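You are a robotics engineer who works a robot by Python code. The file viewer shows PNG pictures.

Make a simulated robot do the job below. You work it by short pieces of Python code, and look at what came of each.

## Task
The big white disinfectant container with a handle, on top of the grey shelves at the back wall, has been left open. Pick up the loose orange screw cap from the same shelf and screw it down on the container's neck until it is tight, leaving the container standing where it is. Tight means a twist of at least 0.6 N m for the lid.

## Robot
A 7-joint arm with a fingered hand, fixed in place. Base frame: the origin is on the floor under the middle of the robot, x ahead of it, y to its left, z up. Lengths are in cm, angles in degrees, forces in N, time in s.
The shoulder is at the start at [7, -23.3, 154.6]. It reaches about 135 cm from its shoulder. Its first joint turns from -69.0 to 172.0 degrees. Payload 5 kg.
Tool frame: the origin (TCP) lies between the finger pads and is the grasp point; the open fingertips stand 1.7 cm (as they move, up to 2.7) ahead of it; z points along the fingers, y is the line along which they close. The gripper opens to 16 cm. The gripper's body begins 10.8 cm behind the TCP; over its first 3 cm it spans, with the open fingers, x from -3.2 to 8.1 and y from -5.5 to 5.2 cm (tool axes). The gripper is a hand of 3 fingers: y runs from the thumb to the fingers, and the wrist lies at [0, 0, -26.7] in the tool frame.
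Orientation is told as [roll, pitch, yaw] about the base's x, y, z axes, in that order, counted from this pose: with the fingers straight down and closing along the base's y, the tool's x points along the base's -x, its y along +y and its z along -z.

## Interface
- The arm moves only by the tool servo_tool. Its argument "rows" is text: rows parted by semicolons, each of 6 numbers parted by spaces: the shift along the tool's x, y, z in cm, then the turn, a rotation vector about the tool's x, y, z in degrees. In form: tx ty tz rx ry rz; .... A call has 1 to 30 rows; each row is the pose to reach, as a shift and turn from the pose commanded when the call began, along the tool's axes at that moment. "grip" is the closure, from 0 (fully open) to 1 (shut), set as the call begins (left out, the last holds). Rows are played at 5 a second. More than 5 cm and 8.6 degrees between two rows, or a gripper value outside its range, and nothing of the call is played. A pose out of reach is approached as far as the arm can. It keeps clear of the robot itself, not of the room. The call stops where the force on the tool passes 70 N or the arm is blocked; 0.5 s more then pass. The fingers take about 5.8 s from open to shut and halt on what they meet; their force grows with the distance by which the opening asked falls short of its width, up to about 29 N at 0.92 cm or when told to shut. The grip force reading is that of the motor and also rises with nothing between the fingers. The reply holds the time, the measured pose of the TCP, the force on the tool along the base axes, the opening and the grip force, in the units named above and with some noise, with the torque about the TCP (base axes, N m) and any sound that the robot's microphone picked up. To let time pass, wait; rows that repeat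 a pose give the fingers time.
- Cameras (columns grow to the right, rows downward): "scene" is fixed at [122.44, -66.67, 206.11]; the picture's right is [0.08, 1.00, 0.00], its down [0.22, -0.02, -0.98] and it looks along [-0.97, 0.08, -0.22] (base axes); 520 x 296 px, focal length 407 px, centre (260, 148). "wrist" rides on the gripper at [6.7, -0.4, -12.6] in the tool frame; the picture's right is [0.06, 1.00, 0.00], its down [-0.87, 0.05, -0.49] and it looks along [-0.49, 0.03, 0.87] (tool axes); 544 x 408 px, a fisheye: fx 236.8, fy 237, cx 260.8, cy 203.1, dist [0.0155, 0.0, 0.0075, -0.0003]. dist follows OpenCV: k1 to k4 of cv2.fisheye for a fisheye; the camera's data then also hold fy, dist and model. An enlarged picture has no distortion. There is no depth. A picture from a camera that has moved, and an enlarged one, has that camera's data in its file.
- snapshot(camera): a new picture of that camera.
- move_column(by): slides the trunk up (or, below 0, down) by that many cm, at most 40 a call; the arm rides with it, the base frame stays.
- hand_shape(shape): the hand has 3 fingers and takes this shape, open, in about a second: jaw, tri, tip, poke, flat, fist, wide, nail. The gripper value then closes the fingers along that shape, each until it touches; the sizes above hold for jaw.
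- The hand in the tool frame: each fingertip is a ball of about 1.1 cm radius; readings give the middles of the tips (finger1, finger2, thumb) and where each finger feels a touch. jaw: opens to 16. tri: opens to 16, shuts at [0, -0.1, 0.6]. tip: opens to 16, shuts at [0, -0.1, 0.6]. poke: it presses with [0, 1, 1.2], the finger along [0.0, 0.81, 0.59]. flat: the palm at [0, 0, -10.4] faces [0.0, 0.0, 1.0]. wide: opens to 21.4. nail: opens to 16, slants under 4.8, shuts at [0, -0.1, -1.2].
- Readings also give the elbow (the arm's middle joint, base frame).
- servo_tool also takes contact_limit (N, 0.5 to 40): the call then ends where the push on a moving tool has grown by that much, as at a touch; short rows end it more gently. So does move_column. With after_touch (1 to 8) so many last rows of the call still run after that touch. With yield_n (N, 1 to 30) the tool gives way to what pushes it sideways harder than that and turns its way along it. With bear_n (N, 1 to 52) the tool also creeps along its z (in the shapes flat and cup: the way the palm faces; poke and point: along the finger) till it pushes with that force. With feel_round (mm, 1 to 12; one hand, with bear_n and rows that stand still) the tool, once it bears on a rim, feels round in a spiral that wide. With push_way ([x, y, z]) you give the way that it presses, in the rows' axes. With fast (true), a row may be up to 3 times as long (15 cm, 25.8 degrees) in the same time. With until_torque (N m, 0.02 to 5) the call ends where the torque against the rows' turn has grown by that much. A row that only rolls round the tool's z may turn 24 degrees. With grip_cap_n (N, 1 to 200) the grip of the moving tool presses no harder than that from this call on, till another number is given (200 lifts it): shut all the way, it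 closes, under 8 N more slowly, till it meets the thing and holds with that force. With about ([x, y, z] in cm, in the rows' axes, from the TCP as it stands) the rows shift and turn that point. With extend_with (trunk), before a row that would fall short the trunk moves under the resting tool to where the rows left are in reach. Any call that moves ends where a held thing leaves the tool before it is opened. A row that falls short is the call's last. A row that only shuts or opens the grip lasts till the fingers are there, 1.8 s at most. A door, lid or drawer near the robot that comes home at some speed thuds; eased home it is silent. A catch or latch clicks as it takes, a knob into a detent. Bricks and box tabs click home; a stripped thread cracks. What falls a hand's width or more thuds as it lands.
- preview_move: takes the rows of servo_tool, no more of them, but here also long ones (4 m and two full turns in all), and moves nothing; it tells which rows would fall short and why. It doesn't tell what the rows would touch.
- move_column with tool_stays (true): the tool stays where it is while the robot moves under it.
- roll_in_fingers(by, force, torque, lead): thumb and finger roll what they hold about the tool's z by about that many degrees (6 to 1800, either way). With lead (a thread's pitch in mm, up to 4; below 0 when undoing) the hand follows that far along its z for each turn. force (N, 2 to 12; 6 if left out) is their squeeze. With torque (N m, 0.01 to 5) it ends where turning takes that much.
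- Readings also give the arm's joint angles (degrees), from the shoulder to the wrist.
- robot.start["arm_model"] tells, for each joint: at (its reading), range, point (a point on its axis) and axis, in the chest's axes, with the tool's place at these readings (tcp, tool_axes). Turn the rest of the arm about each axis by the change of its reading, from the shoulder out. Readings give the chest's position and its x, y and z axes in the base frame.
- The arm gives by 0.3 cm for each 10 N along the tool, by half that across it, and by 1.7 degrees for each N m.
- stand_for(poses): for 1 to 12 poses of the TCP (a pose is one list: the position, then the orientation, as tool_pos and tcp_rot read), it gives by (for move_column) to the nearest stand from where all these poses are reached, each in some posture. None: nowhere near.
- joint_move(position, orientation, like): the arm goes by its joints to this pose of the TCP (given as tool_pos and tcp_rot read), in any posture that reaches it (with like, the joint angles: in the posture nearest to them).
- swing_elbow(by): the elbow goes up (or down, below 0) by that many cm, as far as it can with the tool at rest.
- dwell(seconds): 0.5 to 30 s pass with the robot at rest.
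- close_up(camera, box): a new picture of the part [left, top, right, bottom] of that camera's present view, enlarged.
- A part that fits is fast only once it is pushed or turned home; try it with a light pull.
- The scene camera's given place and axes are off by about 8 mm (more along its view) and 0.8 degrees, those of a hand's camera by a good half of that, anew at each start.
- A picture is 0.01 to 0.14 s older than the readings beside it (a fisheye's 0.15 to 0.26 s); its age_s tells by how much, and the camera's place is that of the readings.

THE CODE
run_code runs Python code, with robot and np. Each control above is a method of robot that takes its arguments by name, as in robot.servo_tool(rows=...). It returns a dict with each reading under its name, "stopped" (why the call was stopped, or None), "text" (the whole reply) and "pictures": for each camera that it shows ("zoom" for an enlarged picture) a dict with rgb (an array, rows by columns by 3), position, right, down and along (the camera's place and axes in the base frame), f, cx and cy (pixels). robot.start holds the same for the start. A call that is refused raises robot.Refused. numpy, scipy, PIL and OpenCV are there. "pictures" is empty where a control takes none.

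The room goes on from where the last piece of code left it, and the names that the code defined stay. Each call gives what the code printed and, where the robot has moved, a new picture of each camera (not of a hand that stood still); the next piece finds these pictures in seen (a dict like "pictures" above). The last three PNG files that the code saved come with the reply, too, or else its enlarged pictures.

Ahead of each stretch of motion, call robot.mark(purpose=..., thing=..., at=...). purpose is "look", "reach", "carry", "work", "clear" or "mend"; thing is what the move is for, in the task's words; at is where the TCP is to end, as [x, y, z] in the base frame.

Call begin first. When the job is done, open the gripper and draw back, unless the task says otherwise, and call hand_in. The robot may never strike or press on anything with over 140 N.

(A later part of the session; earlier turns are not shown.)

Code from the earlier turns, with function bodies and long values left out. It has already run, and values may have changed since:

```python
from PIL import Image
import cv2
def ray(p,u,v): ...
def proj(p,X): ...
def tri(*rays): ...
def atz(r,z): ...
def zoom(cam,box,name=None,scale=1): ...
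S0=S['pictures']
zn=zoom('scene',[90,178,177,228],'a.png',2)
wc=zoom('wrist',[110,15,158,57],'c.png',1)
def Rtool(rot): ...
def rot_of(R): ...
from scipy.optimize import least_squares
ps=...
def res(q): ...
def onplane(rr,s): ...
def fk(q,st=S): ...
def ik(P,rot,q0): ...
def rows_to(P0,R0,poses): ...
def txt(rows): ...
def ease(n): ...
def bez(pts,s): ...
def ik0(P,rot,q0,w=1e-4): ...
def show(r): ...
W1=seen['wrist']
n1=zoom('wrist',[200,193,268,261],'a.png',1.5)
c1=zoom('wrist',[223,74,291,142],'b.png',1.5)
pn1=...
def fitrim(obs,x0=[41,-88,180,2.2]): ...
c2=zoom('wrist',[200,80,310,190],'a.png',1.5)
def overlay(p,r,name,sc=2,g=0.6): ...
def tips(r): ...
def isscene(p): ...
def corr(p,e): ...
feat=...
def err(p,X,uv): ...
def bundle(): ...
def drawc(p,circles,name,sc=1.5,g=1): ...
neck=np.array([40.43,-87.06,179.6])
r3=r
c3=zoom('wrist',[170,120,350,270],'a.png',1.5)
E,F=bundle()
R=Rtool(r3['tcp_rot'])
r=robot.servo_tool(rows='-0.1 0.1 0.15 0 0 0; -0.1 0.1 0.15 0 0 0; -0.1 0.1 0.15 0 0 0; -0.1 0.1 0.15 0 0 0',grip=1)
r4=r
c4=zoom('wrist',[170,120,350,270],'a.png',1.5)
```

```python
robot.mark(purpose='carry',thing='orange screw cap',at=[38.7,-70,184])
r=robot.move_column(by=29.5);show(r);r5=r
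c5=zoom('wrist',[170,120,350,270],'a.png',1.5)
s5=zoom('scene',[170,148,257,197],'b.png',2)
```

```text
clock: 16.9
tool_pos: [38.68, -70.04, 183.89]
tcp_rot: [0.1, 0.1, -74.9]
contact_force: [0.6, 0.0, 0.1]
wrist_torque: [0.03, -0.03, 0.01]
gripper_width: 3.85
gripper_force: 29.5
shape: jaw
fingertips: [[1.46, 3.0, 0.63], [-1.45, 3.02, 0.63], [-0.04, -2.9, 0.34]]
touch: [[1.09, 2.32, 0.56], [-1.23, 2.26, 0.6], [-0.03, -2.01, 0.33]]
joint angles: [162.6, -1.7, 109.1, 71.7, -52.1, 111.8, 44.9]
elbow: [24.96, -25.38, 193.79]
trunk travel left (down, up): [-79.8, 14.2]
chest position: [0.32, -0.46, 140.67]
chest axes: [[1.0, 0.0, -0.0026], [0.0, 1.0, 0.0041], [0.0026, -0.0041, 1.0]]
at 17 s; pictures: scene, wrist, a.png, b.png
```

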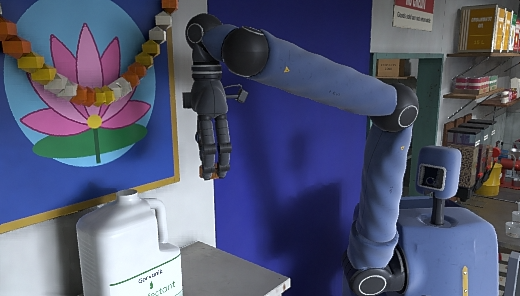

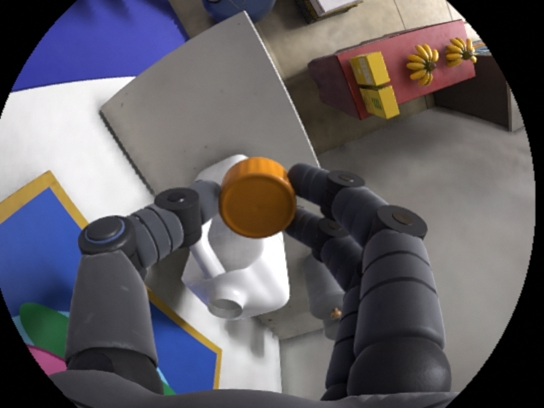

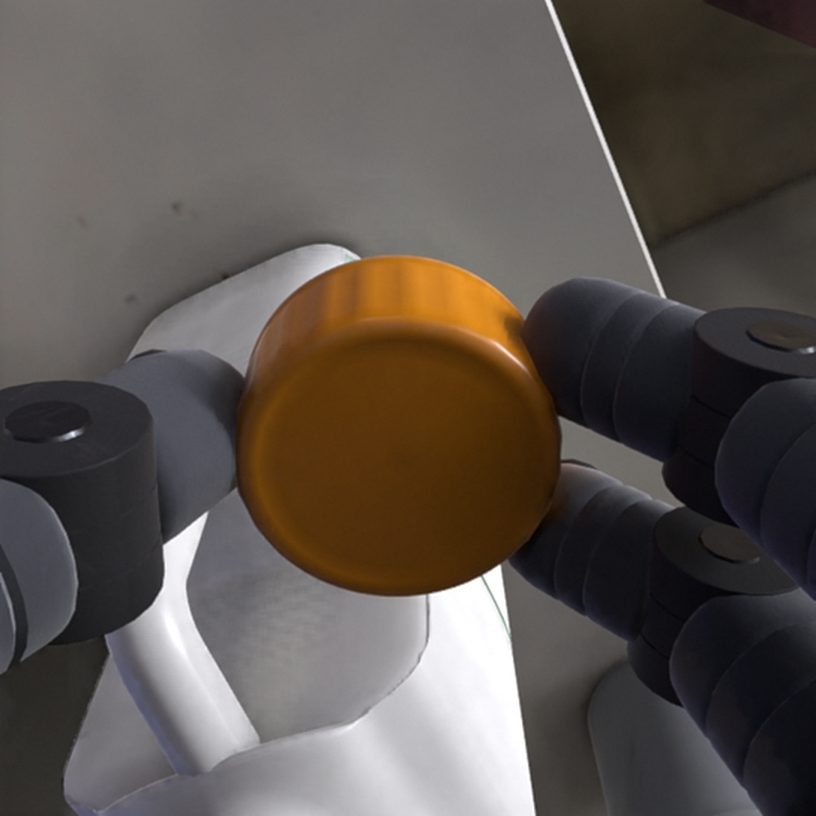

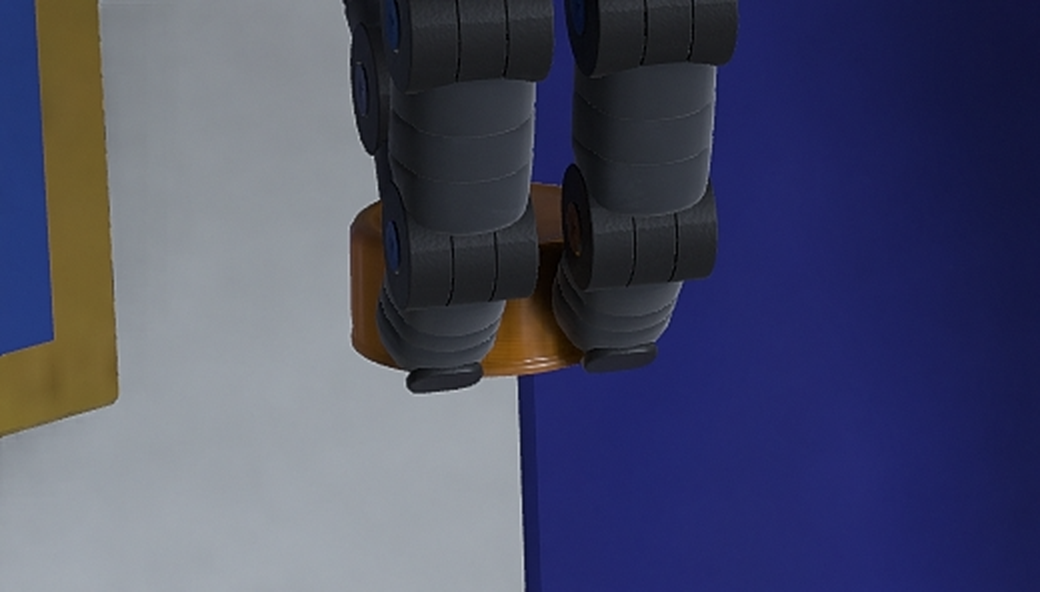

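```python
from scipy.spatial import ConvexHull
n5=zoom('wrist',[190,268,260,338],'a.png',1.5)
def omask(p):
    a=p['rgb'].astype(float);a=cv2.GaussianBlur(a,(0,0),0.8)
    s=(a[...,0]-a[...,2])/(a[...,0]+a[...,2]+10)
    m=((s>0.3)&(a[...,1]<0.78*a[...,0])).astype(np.uint8)
    return m
def contour(p,excl=None,minbg=45):
    m=omask(p);cs,_=cv2.findContours(m,cv2.RETR_EXTERNAL,cv2.CHAIN_APPROX_NONE)
    pts=np.vstack([c[:,0] for c in cs if cv2.contourArea(c)>300]).astype(float)+0.5
    if excl is not None: pts=pts[~excl(pts)]
    return pts[::3]
def cappts(c,ax,sh):
    Rr,H,b,Rb=sh;ax=ax/np.linalg.norm(ax);u=np.cross(ax,[0,1,0]);u/=np.linalg.norm(u);v=np.cross(ax,u)
    th=np.linspace(0,2*np.pi,120,endpoint=False)[:,None];ring=u*np.cos(th)+v*np.sin(th)
    prof=[(Rb,-H)]+[(Rr-b+b*np.cos(a),-b+b*np.sin(a)) for a in np.linspace(0,np.pi/2,5)]
    return np.vstack([c+ring*rr+ax*h for rr,h in prof])
def sil(p,X,pts):
    uv=proj(p,X);eq=ConvexHull(uv).equations
    return (pts@eq[:,:2].T+eq[:,2]).max(1)/p['f']*np.dot(X.mean(0)-p['position'],p['along'])
obs=[(corr(p,E),contour(p)) for p in (wc,c2,c3)]
def f(x):
    return np.concatenate([sil(p,cappts(np.r_[x[4+2*i:6+2*i],154.58],np.array([0,0,1.]),x[:4]),pts) for i,(p,pts) in enumerate(obs)])
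s=least_squares(f,np.r_[2.38,2.1,0.2,2.4,np.tile(F['cap'][:2],3)],loss='cauchy',f_scale=0.02);print(s.x,np.std(s.fun));SH=s.x[:4]
def fitcap(pics,r,c0=None):
    R=Rtool(r['tcp_rot']);P=np.array(r['tool_pos'])
    obs=[(corr(p,E),contour(p)) for p in pics]
    def f(x): return np.concatenate([sil(p,cappts(x[:3],np.r_[x[3:5],1],SH),pts) for p,pts in obs])
    x=np.r_[P+R@[0,0.2,-0.2] if c0 is None else c0,0,0]
    for fs in (0.05,0.015): s=least_squares(f,x,loss='cauchy',f_scale=fs);x=s.x
    ax=np.r_[x[3:5],1];print('top',x[:3],'tilt base',np.degrees(x[3:5]),'| tool',R.T@(x[:3]-P),'axis tool',np.degrees((R.T@ax)[:2]),'med',np.median(np.abs(s.fun)).round(3))
    return x
fitcap([c3],r3);fitcap([c4],r4);fitcap([c5],r5);fitcap([c5,s5],r5)
P=np.array(r5['tool_pos']);R0=Rtool([0,0,-75])
for yaw in (135,160,180):
    tg=neck+[0,0,3.2]
    poses=[(P+(tg-P)*s,Rtool([0,0,-75+(yaw+75)*s])) for s in np.arange(1,31)/30]
    print(yaw,robot.preview_move(rows=txt(rows_to(P,R0,poses)))['text'])
```

```text
[ -0.32   2.1   -2.66   2.37  38.9  -70.07  38.78 -70.07  38.78 -69.99] 0.03857563914859512
top [ 38.74 -69.94 154.68] tilt base [-1.83  0.06] | tool [-0.    0.15 -0.15] axis tool [ 0.63 -1.65] med 0.013
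top [ 38.88 -69.84 154.53] tilt base [-2.46  0.  ] | tool [ 0.08  0.19 -0.14] axis tool [ 0.74 -2.38] med 0.016
top [ 39.15 -69.98 184.02] tilt base [1.11 1.67] | tool [-0.06  0.47 -0.13] axis tool [1.42 1.61] med 0.01
top [ 39.01 -69.86 184.06] tilt base [-4.26  5.23] | tool [ 0.09  0.37 -0.17] axis tool [ 6.26 -2.65] med 0.039
135 would fall short: row 26, 27, 28, 29, 30 (row 26: joint 6, 7 at its end (1 is at the shoulder); short by 0.2 cm and 51.0 degrees; another posture of the arm reaches the last pose; with extend_with the robot looks for a place from which the rows are in reach)
fingertips at the last pose, as now bent (base frame): [[39.4, -90.2, 182.2], [37.3, -88.1, 182.2], [42.5, -85.0, 182.4]]
160 would fall short: row 23, 24, 25, 26, 27, 28, 29 (row 23: joint 6, 7 at its end (1 is at the shoulder); short by 0.2 cm and 51.0 degrees; another posture of the arm reaches the last pose; with extend_with the robot looks for a place from which the rows are in reach)
fingertips at the last pose, as now bent (base frame): [[40.8, -90.4, 182.2], [38.0, -89.3, 182.2], [41.4, -84.3, 182.4]]
180 would fall short: row 22, 23, 24, 25, 26, 27 (row 22: joint 6, 7 at its end (1 is at the shoulder); short by 0.2 cm and 43.0 degrees; another posture of the arm reaches the last pose; with extend_with the robot looks for a place from which the rows are in reach)
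fingertips at the last pose, as now bent (base frame): [[41.9, -90.0, 182.2], [38.9, -90.0, 182.2], [40.4, -84.1, 182.4]]
at 17 s; pictures: scene, wrist, a.png
```

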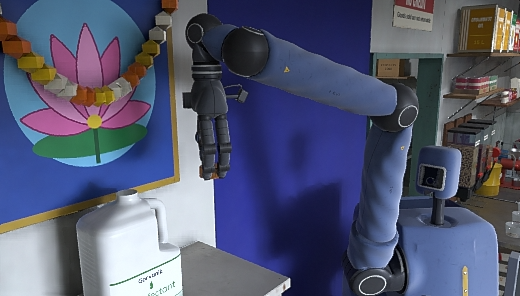

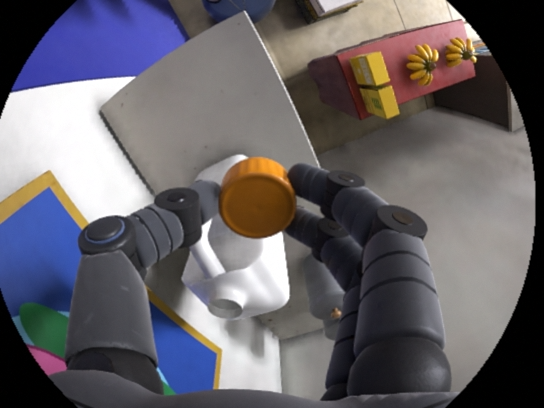

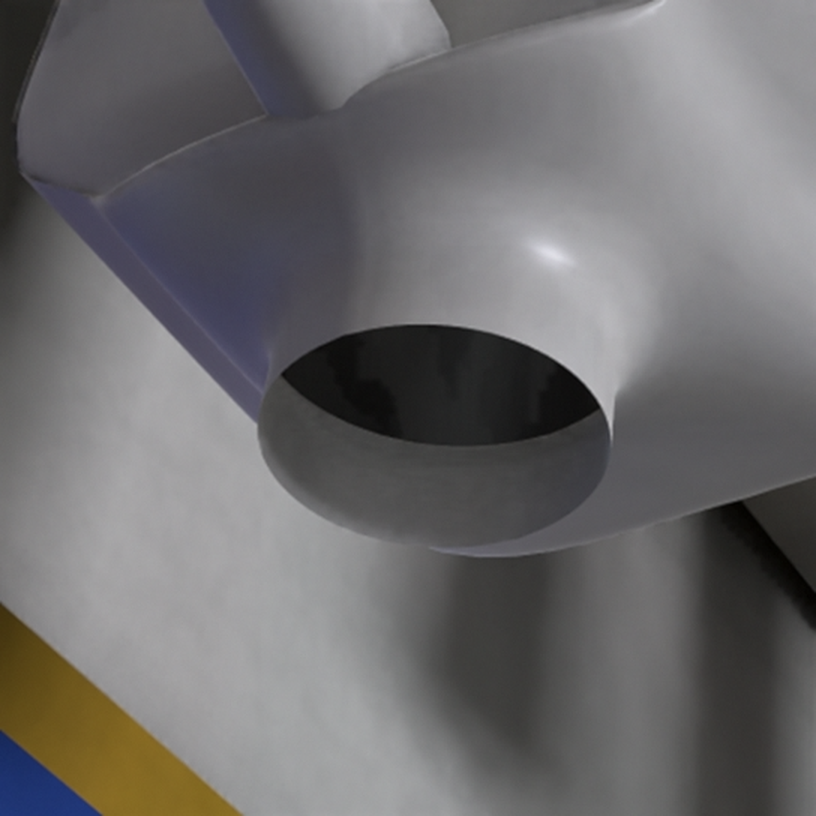

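```python
obs=[(corr(p,E),contour(p)) for p in (wc,c2,c3)]
s=least_squares(f,np.r_[2.38,2.1,0.2,2.4,np.tile(F['cap'][:2],3)],loss='cauchy',f_scale=0.03,bounds=([2.2,1.8,0.02,2.2]+[-200]*6,[2.6,2.5,0.5,2.6]+[200]*6),x_scale=0.05);print(s.x,np.std(s.fun));SH=s.x[:4]
def contour(p):
    m=omask(p);cs,_=cv2.findContours(m,cv2.RETR_EXTERNAL,cv2.CHAIN_APPROX_NONE)
    pts=np.vstack([c[:,0] for c in cs if cv2.contourArea(c)>150]).astype(float)+0.5
    eq=ConvexHull(pts).equations;d=(pts@eq[:,:2].T+eq[:,2]).max(1)
    return pts[d>-1.5][::2]
def drawcap(p,x,name,sc=2):
    im=cv2.resize(p['rgb'],None,fx=sc,fy=sc,interpolation=cv2.INTER_CUBIC);im=(255*(im/255)**0.7).astype(np.uint8)
    uv=proj(corr(p,E),cappts(x[:3],np.r_[x[3:5],1],SH))*sc
    cv2.polylines(im,[np.round(uv[ConvexHull(uv).vertices]).astype(np.int32)],True,(0,255,255),1)
    for q in contour(p): cv2.circle(im,tuple(int(a*sc) for a in q),1,(255,0,0),-1)
    Image.fromarray(im).save(name)
fitcap([c3],r3);fitcap([c4],r4);fitcap([c5],r5);x5=fitcap([c5,s5],r5)
drawcap(c5,x5,'a.png');drawcap(s5,x5,'b.png')
pn5=np.array([(258,425),(266,392),(282,371),(330,340),(380,327),(430,324),(500,333),(560,364),(600,407),(610,445),(590,494),(540,531),(470,546),(380,539),(310,509),(270,467)])/1.5
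print(fitrim([(corr(zn,E),ps),(corr(n1,E),pn1),(corr(n5,E),pn5)]))
def yawrows(P,y0,pts):
    R0=Rtool([0,0,y0]);return txt([np.r_[R0.T@(np.array(p)-P),0,0,-(y-y0)] for p,y in pts])
for yaw in (135,160,180):
    print(yaw,robot.preview_move(rows=yawrows(P,-75,[(P+(tg-P)*s,-75+(yaw+75)*s) for s in np.arange(1,31)/30]))['text'])
```

```text
[  2.34   2.11   0.02   2.38  38.89 -70.07  38.78 -70.07  38.79 -70.  ] 0.04046796500099994
top [ 38.75 -69.97 154.7 ] tilt base [-0.99 -1.06] | tool [-0.04  0.16 -0.17] axis tool [-0.66 -1.13] med 0.011
top [ 38.94 -69.91 154.64] tilt base [ 0.58 -3.89] | tool [ 0.    0.23 -0.25] axis tool [-3.8  -0.46] med 0.009
top [ 39.16 -69.98 184.03] tilt base [1.4 1.7] | tool [-0.06  0.48 -0.14] axis tool [1.38 1.9 ] med 0.008
top [ 39.07 -69.84 184.05] tilt base [-2.01  6.11] | tool [ 0.09  0.42 -0.16] axis tool [ 6.52 -0.25] med 0.014
(array([ 40.54, -87.05, 179.68,   2.12]), array([ 0.02,  0.03,  0.01,  0.02,  0.04,  0.06, -0.02, -0.06, -0.04, -0.03, -0.03, -0.02, -0.09, -0.13, -0.11, -0.1 , -0.08, -0.05,  0.01,  0.07,
        0.1 ,  0.11,  0.1 ,  0.05, -0.  , -0.04,  0.09,  0.1 ,  0.11,  0.09,  0.08,  0.07,  0.02,  0.02, -0.02, -0.07, -0.1 , -0.12, -0.08, -0.06,
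       -0.02,  0.05]))
135 every row is in reach
fingertips at the last pose, as now bent (base frame): [[39.4, -90.2, 182.2], [37.3, -88.1, 182.2], [42.5, -85.0, 182.4]]
160 every row is in reach
fingertips at the last pose, as now bent (base frame): [[40.8, -90.4, 182.2], [38.0, -89.3, 182.2], [41.4, -84.3, 182.4]]
180 every row is in reach
fingertips at the last pose, as now bent (base frame): [[41.9, -90.0, 182.2], [38.9, -90.0, 182.2], [40.4, -84.1, 182.4]]
at 17 s; pictures: scene, wrist, a.png, b.png
```

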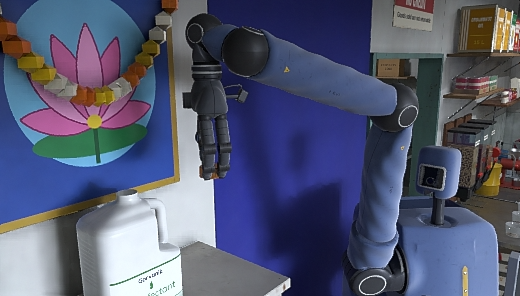

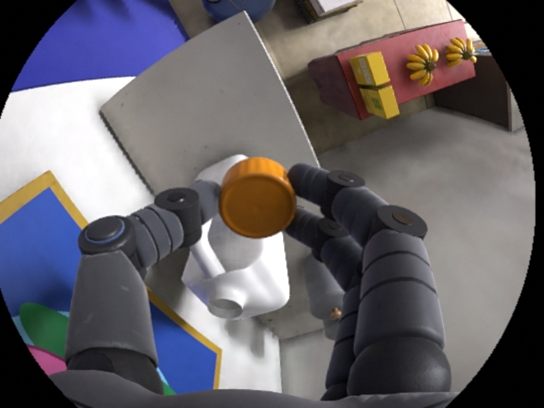

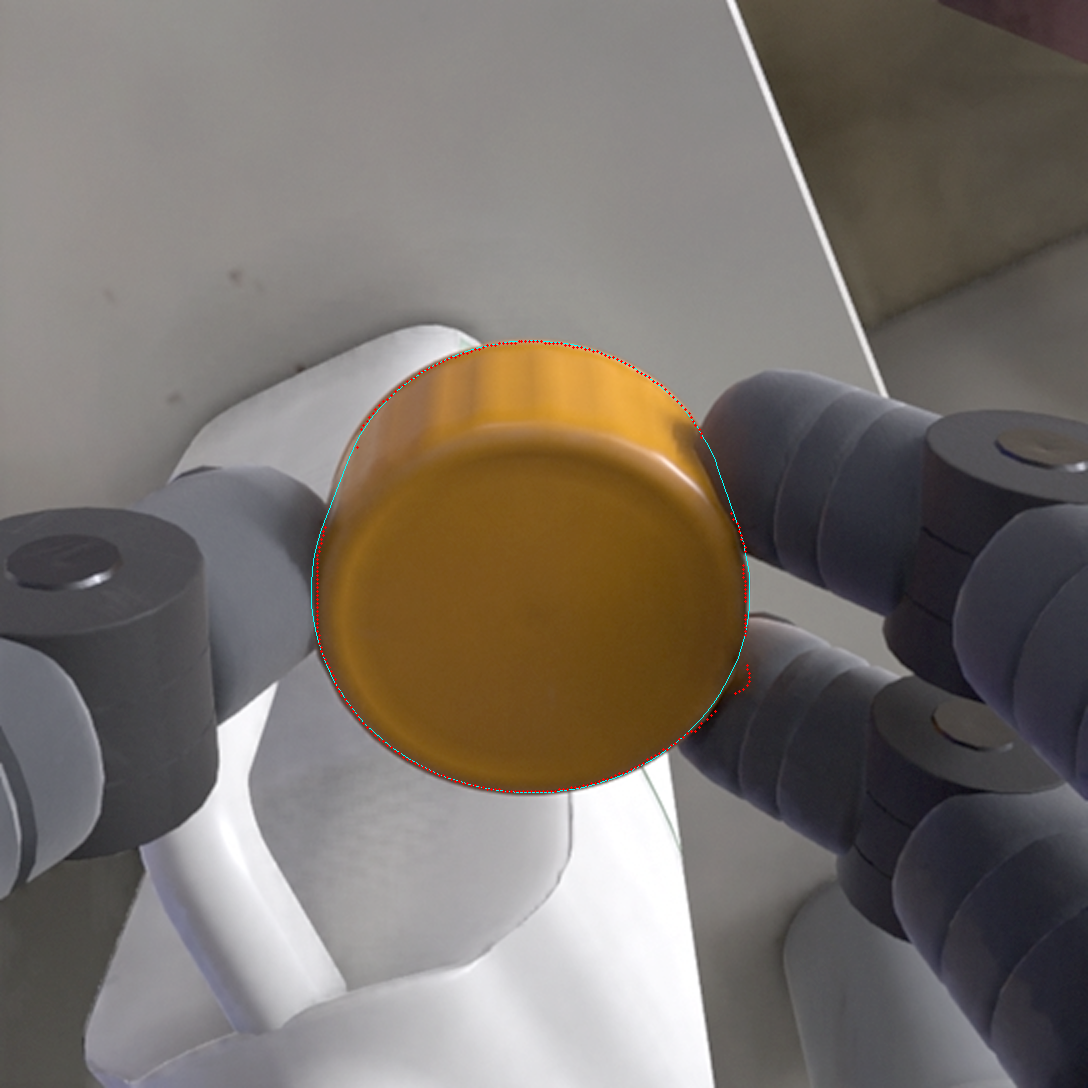

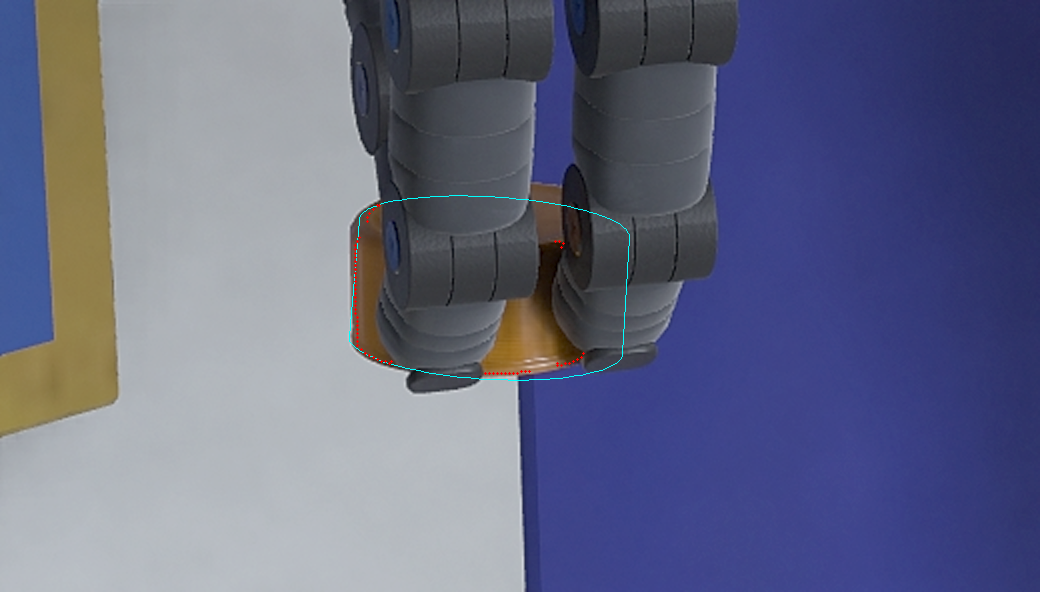

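```python
def ellc(p,pts,z):
    X=np.array([atz(ray(corr(p,E),*uv),z) for uv in pts])
    A=np.c_[2*X[:,:2],np.ones(len(X))];c=np.linalg.lstsq(A,(X[:,:2]**2).sum(1),rcond=None)[0]
    print('circle',c[:2],np.sqrt(c[2]+c[0]**2+c[1]**2));return proj(corr(p,E),np.r_[c[:2],z])
feat['neck']=[(p,ellc(p,q,179.6)) for p,q in ((zn,ps),(n1,pn1),(n5,pn5))]
E,F=bundle()
print(fitrim([(corr(zn,E),ps),(corr(n1,E),pn1),(corr(n5,E),pn5)]))
print('lotus centre',tri(ray(corr(S0['scene'],E),94.5,121.5),ray(corr(W1,E),137,301)))
print('frame corner',tri(ray(corr(S0['scene'],E),179,180),ray(corr(W1,E),107,137)))
print('bead',tri(ray(corr(S0['scene'],E),83,95),ray(corr(W1,E),157,349)))
```

```text
circle [ 40.39 -87.08] 2.12974155600495
circle [ 40.43 -87.07] 2.1293805477242924
circle [ 40.66 -87.26] 2.1362388431993744
[-0.2  -0.24  1.03  0.18  0.45  0.79  0.48 -0.49  0.05 -0.29  0.14  0.16] 
 [-0.3 -0.4  0.9  0.3  0.7  1.3  1.4 -1.4  0.1 -0.8  0.4  0.4  0.5 -0.3  0.4 -0.1 -1.4 -0.7  0.1  0.5  0.6  0.4  1.3  0.6 -0.7  0.9 -0.3  0.6  0.1
 -0.9  0.2 -0.   0.3 -1.4 -0.7  1.4  0.   0.2 -0.  -0.4  0.2  0.   0.2 -0.1 -0.   0.2 -0.4 -0.4  0.4 -0.  -0.  -0.   0.  -0.   0.3 -0.2 -0.1  0.7
 -0.9  0.3  0.1 -0.3 -0.1 -0.1 -0.3  0.1  0.4 -0.2  0.1 -0.7  0.6  0.6  0.3 -0.5  0.  -0.2  0.8  0.5 -0.7 -0.6]
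cap [ 38.79 -70.05 154.54] [0.07 0.09 0.15]
spot [ 11.94 -74.14 152.43] [0.23 0.16 0.27]
spot2 [ 12.52 -71.75 152.33] [0.22 0.15 0.27]
drop [ 45.16 -82.58 161.24] [0.1  0.11 0.12]
spot3 [ 31.02 -67.07 152.29] [0.11 0.09 0.21]
label [ 38.78 -77.3  164.73] [0.09 0.19 0.24]
neck [ 40.53 -87.04 179.68] [0.1  0.12 0.12]
(array([ 40.54, -87.04, 179.69,   2.12]), array([ 0.  ,  0.02,  0.  ,  0.01,  0.03,  0.06, -0.  , -0.05, -0.03, -0.03, -0.03, -0.02, -0.09, -0.13, -0.1 , -0.1 , -0.08, -0.05,  0.01,  0.06,
        0.1 ,  0.11,  0.1 ,  0.05, -0.  , -0.04,  0.1 ,  0.1 ,  0.1 ,  0.09,  0.08,  0.06,  0.01,  0.02, -0.03, -0.07, -0.1 , -0.11, -0.08, -0.05,
       -0.01,  0.05]))
lotus centre (array([ 28.35, -95.83, 192.61]), [0.07, 0.07])
frame corner (array([ 12.27, -79.73, 173.34]), [0.12, 0.12])
bead (array([ 33.45, -96.05, 199.08]), [0.18, 0.18])
at 17 s; pictures: none, as the robot has not moved
```

```python
gz=zoom('scene',[0,40,170,137],'a.png',2)
Image.fromarray(W1['rgb'][270:408,0:230]).resize((920,552),Image.BICUBIC).save('b.png')
hz=zoom('scene',[165,60,275,122]);im=cv2.resize(hz['rgb'],None,fx=2,fy=2,interpolation=cv2.INTER_CUBIC);Image.fromarray((255*(im/255)**0.6).astype(np.uint8)).save('c.png')
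```

```text
at 17 s; pictures: a.png, b.png, c.png
```

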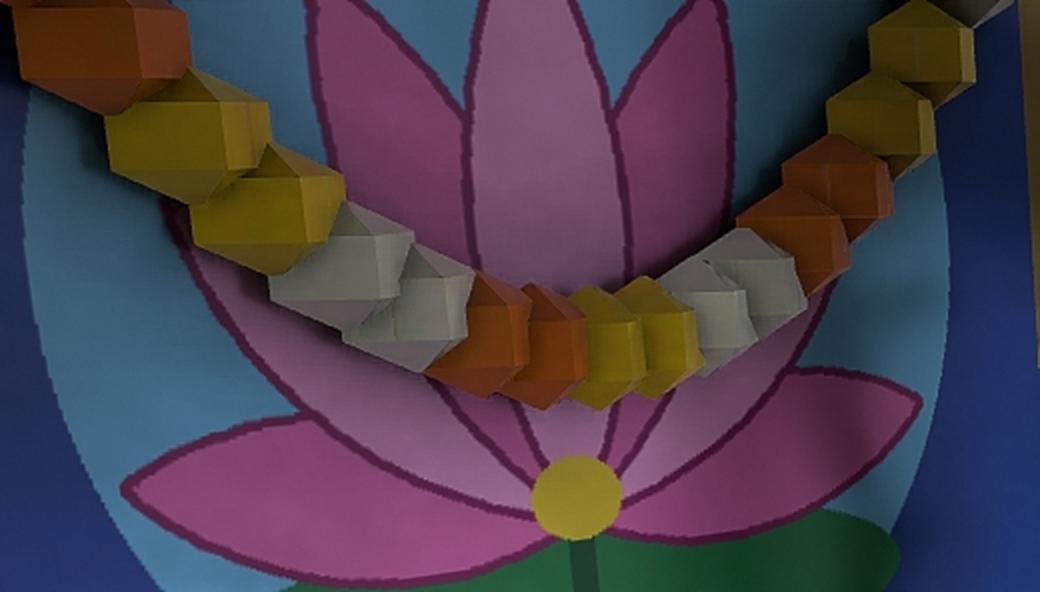

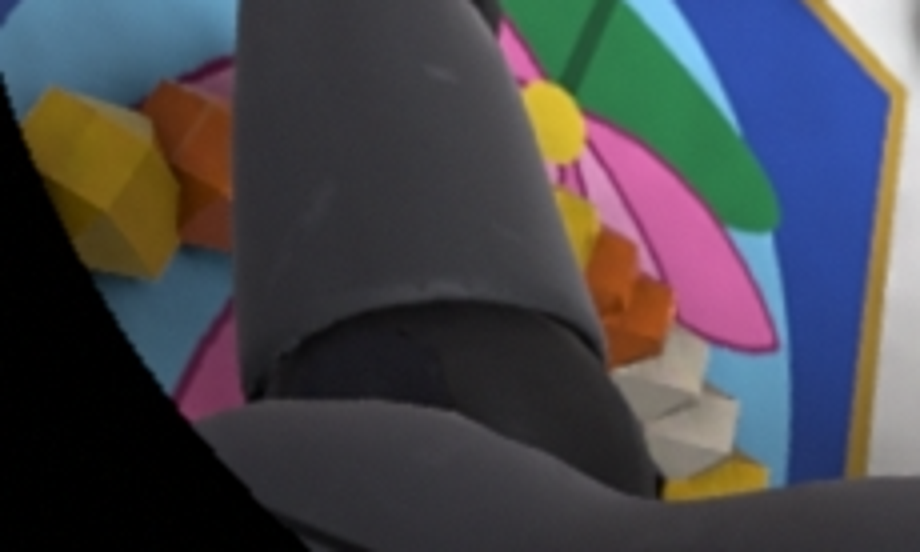

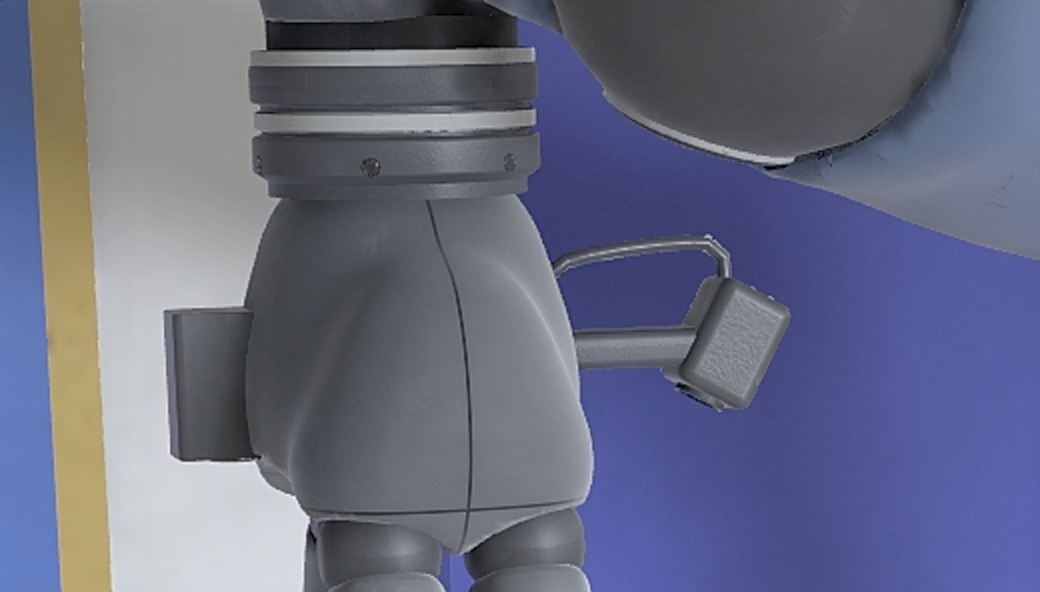

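```python
W=corr(W1,E);G=corr(gz,E)
for nm,a,b in [('yel top',(874,72),(103,210)),('or1',(535,345),(600,275)),('or2',(475,335),(632,320)),('wh1',(410,308),(660,375)),('wh2',(342,268),(690,430)),('lotus',(577,497),(553,122))]:
    X,e=tri(ray(G,a[0]/2,a[1]/2),ray(W,b[0]/4,270+b[1]/4));print(nm,X,e,X[0]+X[1],'dist to neck axis',np.linalg.norm((X-neck)[:2]))
H=corr(hz,E)
for uv in [(791,312),(710,236),(165,311)]:
    o,d=ray(H,uv[0]/2,uv[1]/2);R=Rtool(r5['tcp_rot']);P=np.array(r5['tool_pos']);t=((P-o)@R[:,1])/(d@R[:,1]);print(R.T@(o+t*d-P))
```

```text
yel top [ 21.99 -84.98 207.04] [0.7, 0.7] -62.985592638475296 dist to neck axis 18.5562933123979
or1 [ 32.22 -95.43 198.39] [0.09, 0.09] -63.2128201732588 dist to neck axis 11.726385885226504
or2 [ 33.53 -97.   198.98] [0.02, 0.02] -63.467946354230676 dist to neck axis 12.097890133455689
wh1 [ 34.84 -98.58 200.12] [0.12, 0.12] -63.7364011105422 dist to neck axis 12.801190396734714
wh2 [  36.26 -100.03  201.53] [0.09, 0.09] -63.77113117185954 dist to neck axis 13.627086663412031
lotus [ 28.54 -95.72 192.6 ] [0.0, 0.0] -67.18298661556031 dist to neck axis 14.711307398419422
[  8.74   0.   -15.07]
[  6.91   0.   -16.79]
[ -4.98   0.   -15.66]
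at 17 s; pictures: none, as the robot has not moved
```

```python
neck=np.array([40.5,-87.05,179.66]);off=np.array([-0.06,0.42,0])
P=np.array(r5['tool_pos']);Y=168
tg=neck+[0,0,2.9]-Rtool([0,0,Y])@off
ss=np.arange(1,31)/30
pts=[(P+(tg-P)*e,-75+(Y+75)*s) for s,e in zip(ss,ease(30))]
rows=yawrows(P,-75,pts)
pv=robot.preview_move(rows=rows);print(pv['text'])
if 'every row' in pv['text']:
    robot.mark(purpose='carry',thing='orange screw cap',at=list(tg))
    r=robot.servo_tool(rows=rows);show(r);r6=r;print(tg)
    c6=zoom('wrist',[170,110,350,260],'a.png',1.5)
    s6=zoom('scene',[84,163,171,212],'b.png',2)
```

```text
every row is in reach
fingertips at the last pose, as now bent (base frame): [[41.5, -89.9, 182.0], [38.6, -89.3, 182.0], [41.3, -83.8, 182.2]]
clock: 23.8
tool_pos: [40.66, -86.57, 182.52]
tcp_rot: [-0.1, -0.1, 167.8]
contact_force: [0.4, 0.0, 0.5]
wrist_torque: [0.01, 0.0, -0.01]
gripper_width: 3.79
gripper_force: 28.6
shape: jaw
fingertips: [[1.58, 2.92, 0.59], [-1.45, 3.02, 0.63], [-0.04, -2.9, 0.34]]
touch: [[1.09, 2.35, 0.56], [-1.16, 2.23, 0.59], [0.05, -2.05, 0.47]]
joint angles: [170.2, 16.0, 118.9, 56.4, -4.0, 104.8, -143.8]
elbow: [17.51, -42.1, 192.68]
joints allow a turn about the tool's z of: [360.0, -20.0]
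trunk travel left (down, up): [-79.8, 14.2]
chest position: [0.26, -0.77, 140.77]
chest axes: [[1.0, 0.0, -0.0021], [0.0, 1.0, 0.0053], [0.0021, -0.0053, 1.0]]
[ 40.65 -86.65 182.56]
at 24 s; pictures: scene, wrist, a.png, b.png
```

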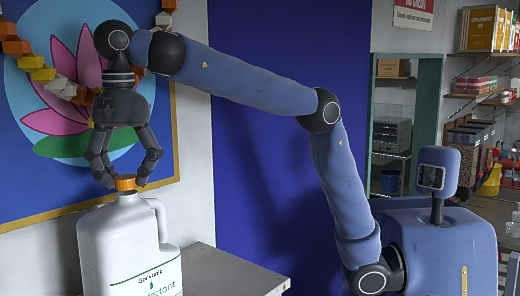

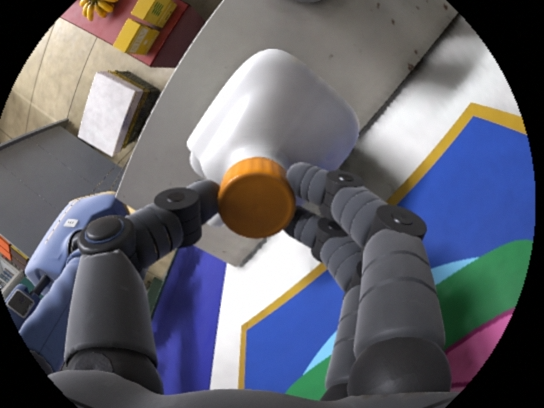

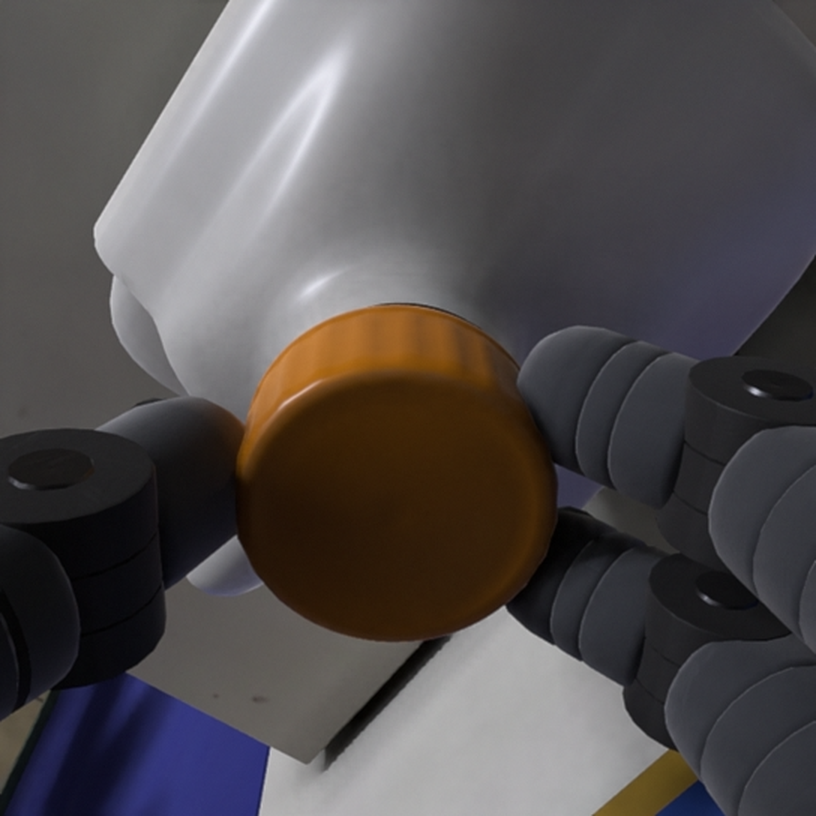

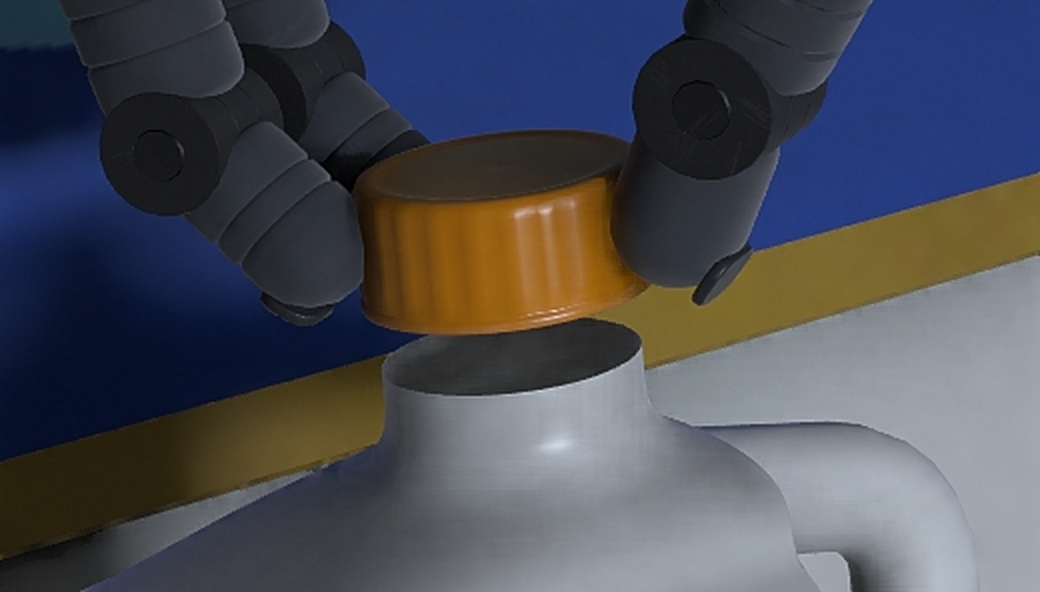

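```python
d6=zoom('wrist',[222,125,302,185],'c.png',1.5)
SH=np.array([2.36,2.12,0.15,2.4])
pc6=np.array([(357,182),(372,167),(420,146),(480,133),(540,129),(590,131),(625,139),(360,305),(372,322),(410,332),(460,335),(520,330),(580,317),(625,300),(646,287)])/2
pw6=np.array([(400,305),(350,311),(300,335),(262,378),(245,425),(236,480),(245,540),(280,595),(330,629),(390,641),(450,631),(505,600),(540,555),(557,495),(460,321),(505,355)])/1.5
def fitcap2(obs,r):
    R=Rtool(r['tcp_rot']);P=np.array(r['tool_pos'])
    def f(x): return np.concatenate([sil(corr(p,E),cappts(x[:3]+(x[5:8] if isscene(p) else 0),np.r_[x[3:5],1],SH),pts) for p,pts in obs]+[x[5:8]*0.15])
    s=least_squares(f,np.r_[P+R@[0,0.4,-0.15],0,0,0,0,0],x_scale=0.02);x=s.x
    print('top',x[:3],'scene off',x[5:8],'tilt base',np.degrees(x[3:5]),'| tool',R.T@(x[:3]-P),np.degrees((R.T@np.r_[x[3:5],1])[:2]),np.round(s.fun,2));return x
x6=fitcap2([(s6,pc6),(c6,pw6)],r6)
fitcap2([(s6,pc6)],r6);fitcap2([(c6,pw6)],r6)
drawc(s6,[(neck,2.13)],'b.png',sc=2);drawc(d6,[(neck,2.13)],'a.png')
```

```text
top [ 40.64 -86.85 182.7 ] scene off [-0.07 -0.19  0.27] tilt base [ 0.93 -1.86] | tool [ 0.04  0.27 -0.18] [1.2  1.52] [-0.04 -0.    0.02  0.02 -0.01 -0.02 -0.01  0.02 -0.   -0.02 -0.    0.01  0.   -0.   -0.    0.01  0.01  0.02  0.01  0.02 -0.02 -0.06 -0.03  0.03
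  0.03  0.01 -0.   -0.03  0.   -0.01 -0.03 -0.01 -0.03  0.04]
top [ 40.12 -87.14 182.83] scene off [-0.  0. -0.] tilt base [ 1.24 -1.33] | tool [-0.4   0.67 -0.31] [1.4  0.94] [-0.04 -0.01  0.01  0.02 -0.01 -0.01  0.01  0.02  0.01 -0.01 -0.    0.   -0.   -0.01  0.   -0.    0.   -0.  ]
top [ 40.78 -86.92 182.7 ] scene off [0. 0. 0.] tilt base [ 5.98 -5.42] | tool [ 0.2   0.32 -0.18] [6.89 3.93] [ 0.01  0.    0.01  0.   -0.   -0.01 -0.03 -0.01  0.02  0.02  0.01  0.01 -0.02 -0.03  0.    0.01  0.    0.    0.  ]
at 24 s; pictures: c.png, b.png, a.png
```

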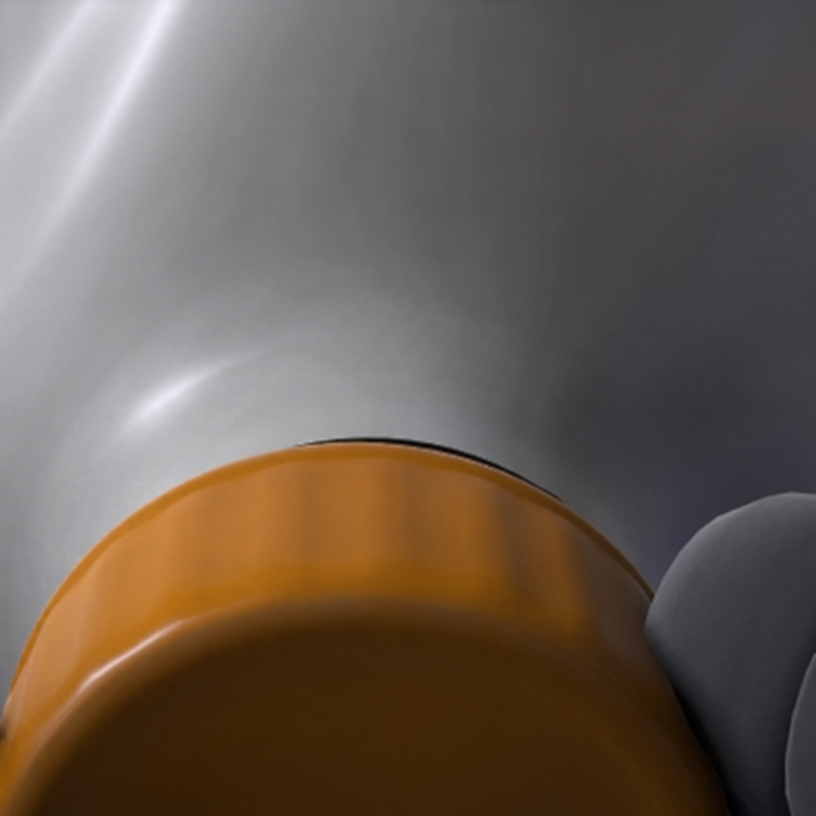

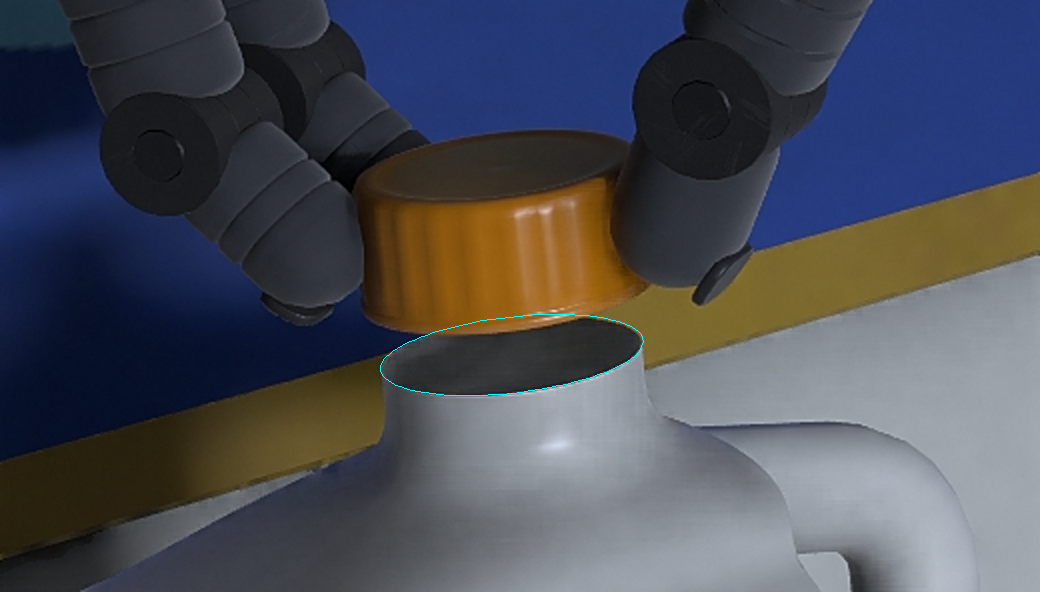

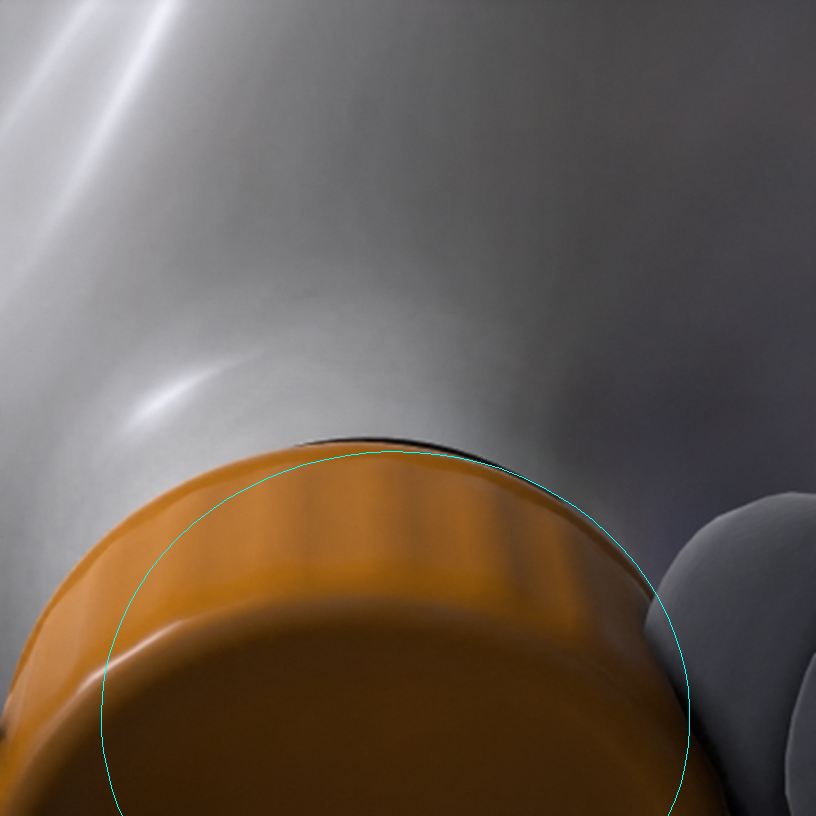

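```python
arc=np.array([(297,446),(330,440),(370,437),(420,441),(470,454),(520,475),(560,498)])/1.5
zs=corr(zn,E);zs['position']=zs['position']-x6[5:8]
nk,rs=fitrim([(zs,ps),(corr(d6,E),arc)],[40.6,-86.9,179.5,2.13]);print(nk,rs)
bot=x6[:3]-2.12*np.r_[x6[3:5],1];print('cap bottom',bot,'delta',nk[:3]-bot)
```

```text
[ 40.53 -86.87 179.36   2.12] [ 0.02 -0.   -0.02 -0.01  0.    0.03 -0.   -0.03 -0.    0.    0.    0.01  0.01  0.    0.   -0.    0.   -0.   -0.02]
cap bottom [ 40.61 -86.78 180.58] delta [-0.07 -0.1  -1.22]
at 24 s; pictures: none, as the robot has not moved
```

```python
P=np.array(r6['tool_pos'])
dl=np.array([-0.07,-0.09,0])
pts=[(P+dl+[0,0,-d],Y) for d in (0.4,0.8,1.05,1.25,1.45,1.65,1.85,2.05,2.25,2.45,2.65,2.85,3.05)]
robot.mark(purpose='carry',thing='orange screw cap',at=list(P+dl+[0,0,-2.3]))
r=robot.servo_tool(rows=yawrows(P,Y,pts),contact_limit=4);show(r);r7=r
c7=zoom('wrist',[170,110,350,260],'a.png',1.5)
s7=zoom('scene',[84,163,171,212],'b.png',2)
```

```text
clock: 25.7
tool_pos: [40.64, -86.73, 181.0]
tcp_rot: [-0.2, 0.0, 168.3]
contact_force: [2.8, -1.1, -0.8]
wrist_torque: [-0.05, 0.01, 0.01]
gripper_width: 3.73
gripper_force: 28.9
shape: jaw
fingertips: [[1.58, 2.92, 0.59], [-1.45, 3.02, 0.63], [0.07, -2.97, 0.49]]
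touch: [[1.22, 2.2, 0.64], [-1.26, 2.34, 0.58], [0.06, -2.11, 0.47]]
joint angles: [170.0, 15.2, 118.4, 59.0, -8.0, 102.9, -148.6]
elbow: [18.33, -41.22, 193.03]
joints allow a turn about the tool's z of: [360.0, -20.0]
trunk travel left (down, up): [-79.8, 14.2]
chest position: [0.33, -0.64, 140.91]
chest axes: [[1.0, 0.0001, -0.0027], [-0.0001, 1.0, 0.0055], [0.0027, -0.0055, 1.0]]
stopped in row 7: the force on the tool changed by as much as was asked; the commanded pose now lies on the row's line, as far along as the tool got
at 26 s; pictures: scene, wrist, a.png, b.png
```

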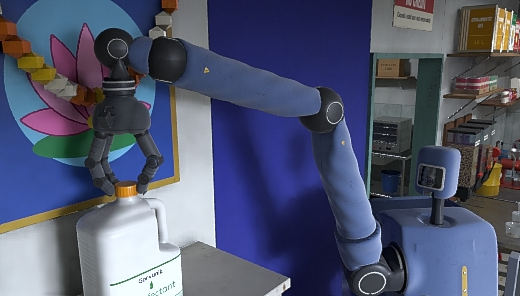

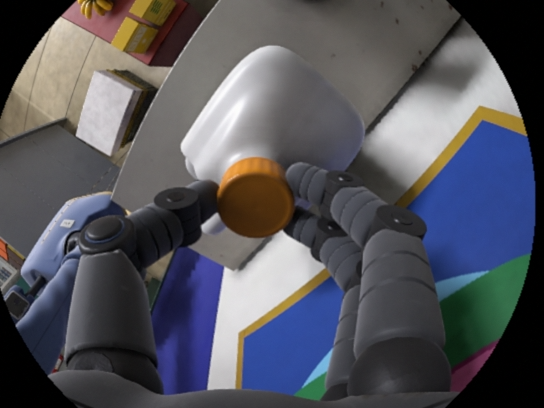

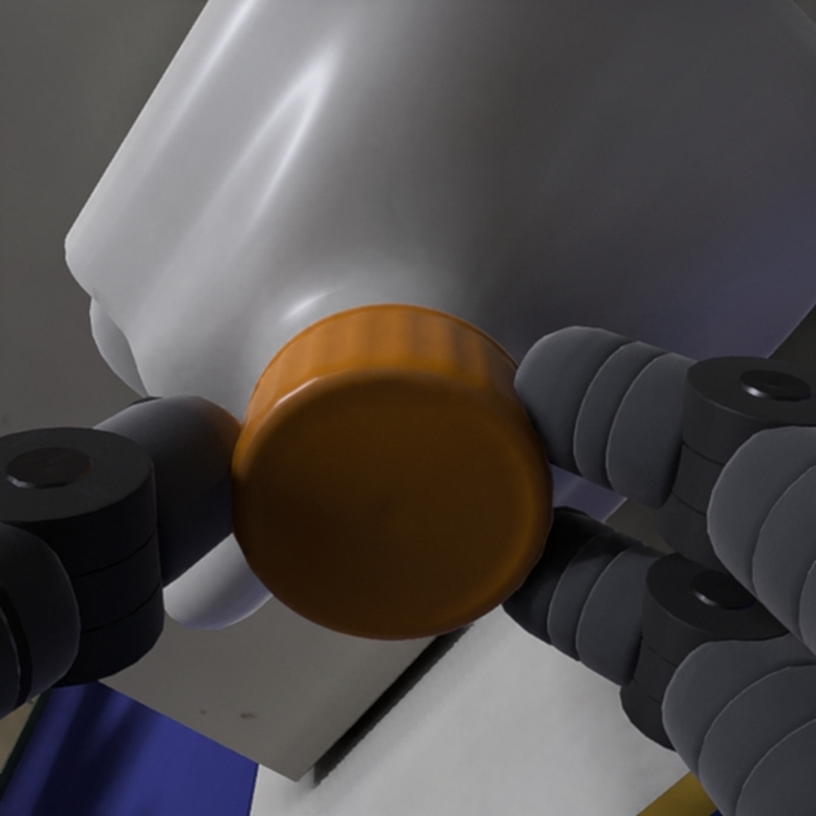

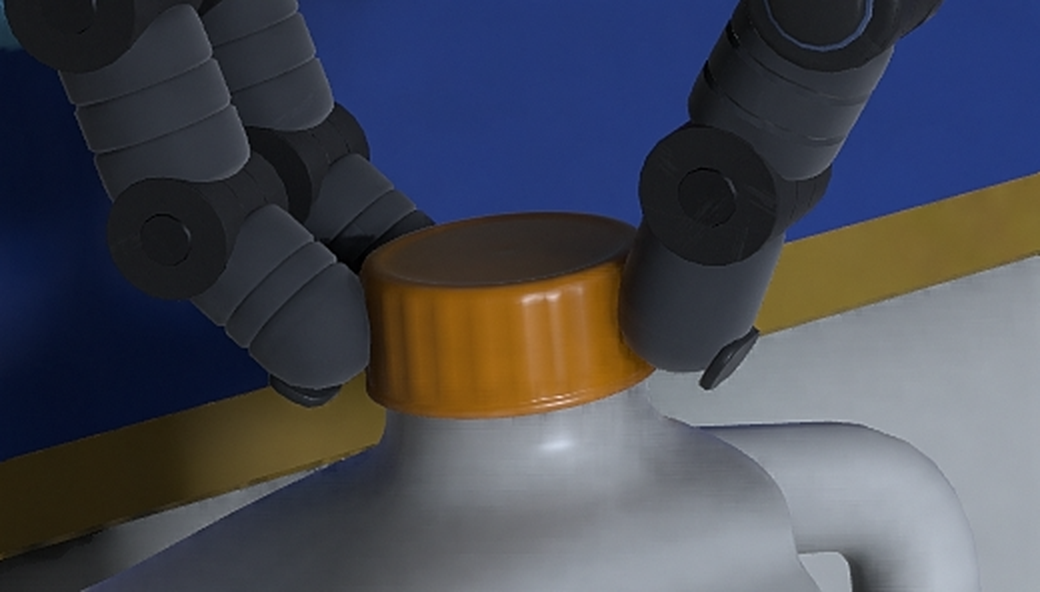

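```python
P=np.array(r7['tool_pos'])
pts=[(P+[0.06,-0.02,0],Y)]*6
robot.mark(purpose='work',thing='orange screw cap',at=list(P+[0.06,-0.02,-0.6]))
r=robot.servo_tool(rows=yawrows(P,Y,pts),bear_n=6);show(r);r8=r
c8=zoom('wrist',[170,110,350,260],'a.png',1.5)
s8=zoom('scene',[84,163,171,212],'b.png',2)
```

```text
clock: 27.1
tool_pos: [40.65, -86.72, 180.97]
tcp_rot: [-0.1, 0.0, 168.3]
contact_force: [0.5, -1.5, 3.8]
mean force: [1.77, -2.81, 6.49]
wrist_torque: [-0.07, -0.03, 0.01]
gripper_width: 3.73
gripper_force: 28.9
shape: jaw
fingertips: [[1.58, 2.92, 0.59], [-1.45, 3.02, 0.63], [0.0, -2.85, 0.47]]
touch: [[1.25, 2.19, 0.56], [-1.25, 2.33, 0.54], [-0.03, -2.09, 0.52]]
joint angles: [169.9, 15.2, 118.5, 58.9, -7.9, 102.7, -148.5]
elbow: [18.4, -41.43, 192.97]
joints allow a turn about the tool's z of: [360.0, -20.0]
trunk travel left (down, up): [-79.8, 14.2]
chest position: [0.31, -0.79, 140.79]
chest axes: [[1.0, 0.0, -0.0021], [0.0, 1.0, 0.0051], [0.0021, -0.0051, 1.0]]
at 27 s; pictures: scene, wrist, a.png, b.png
```

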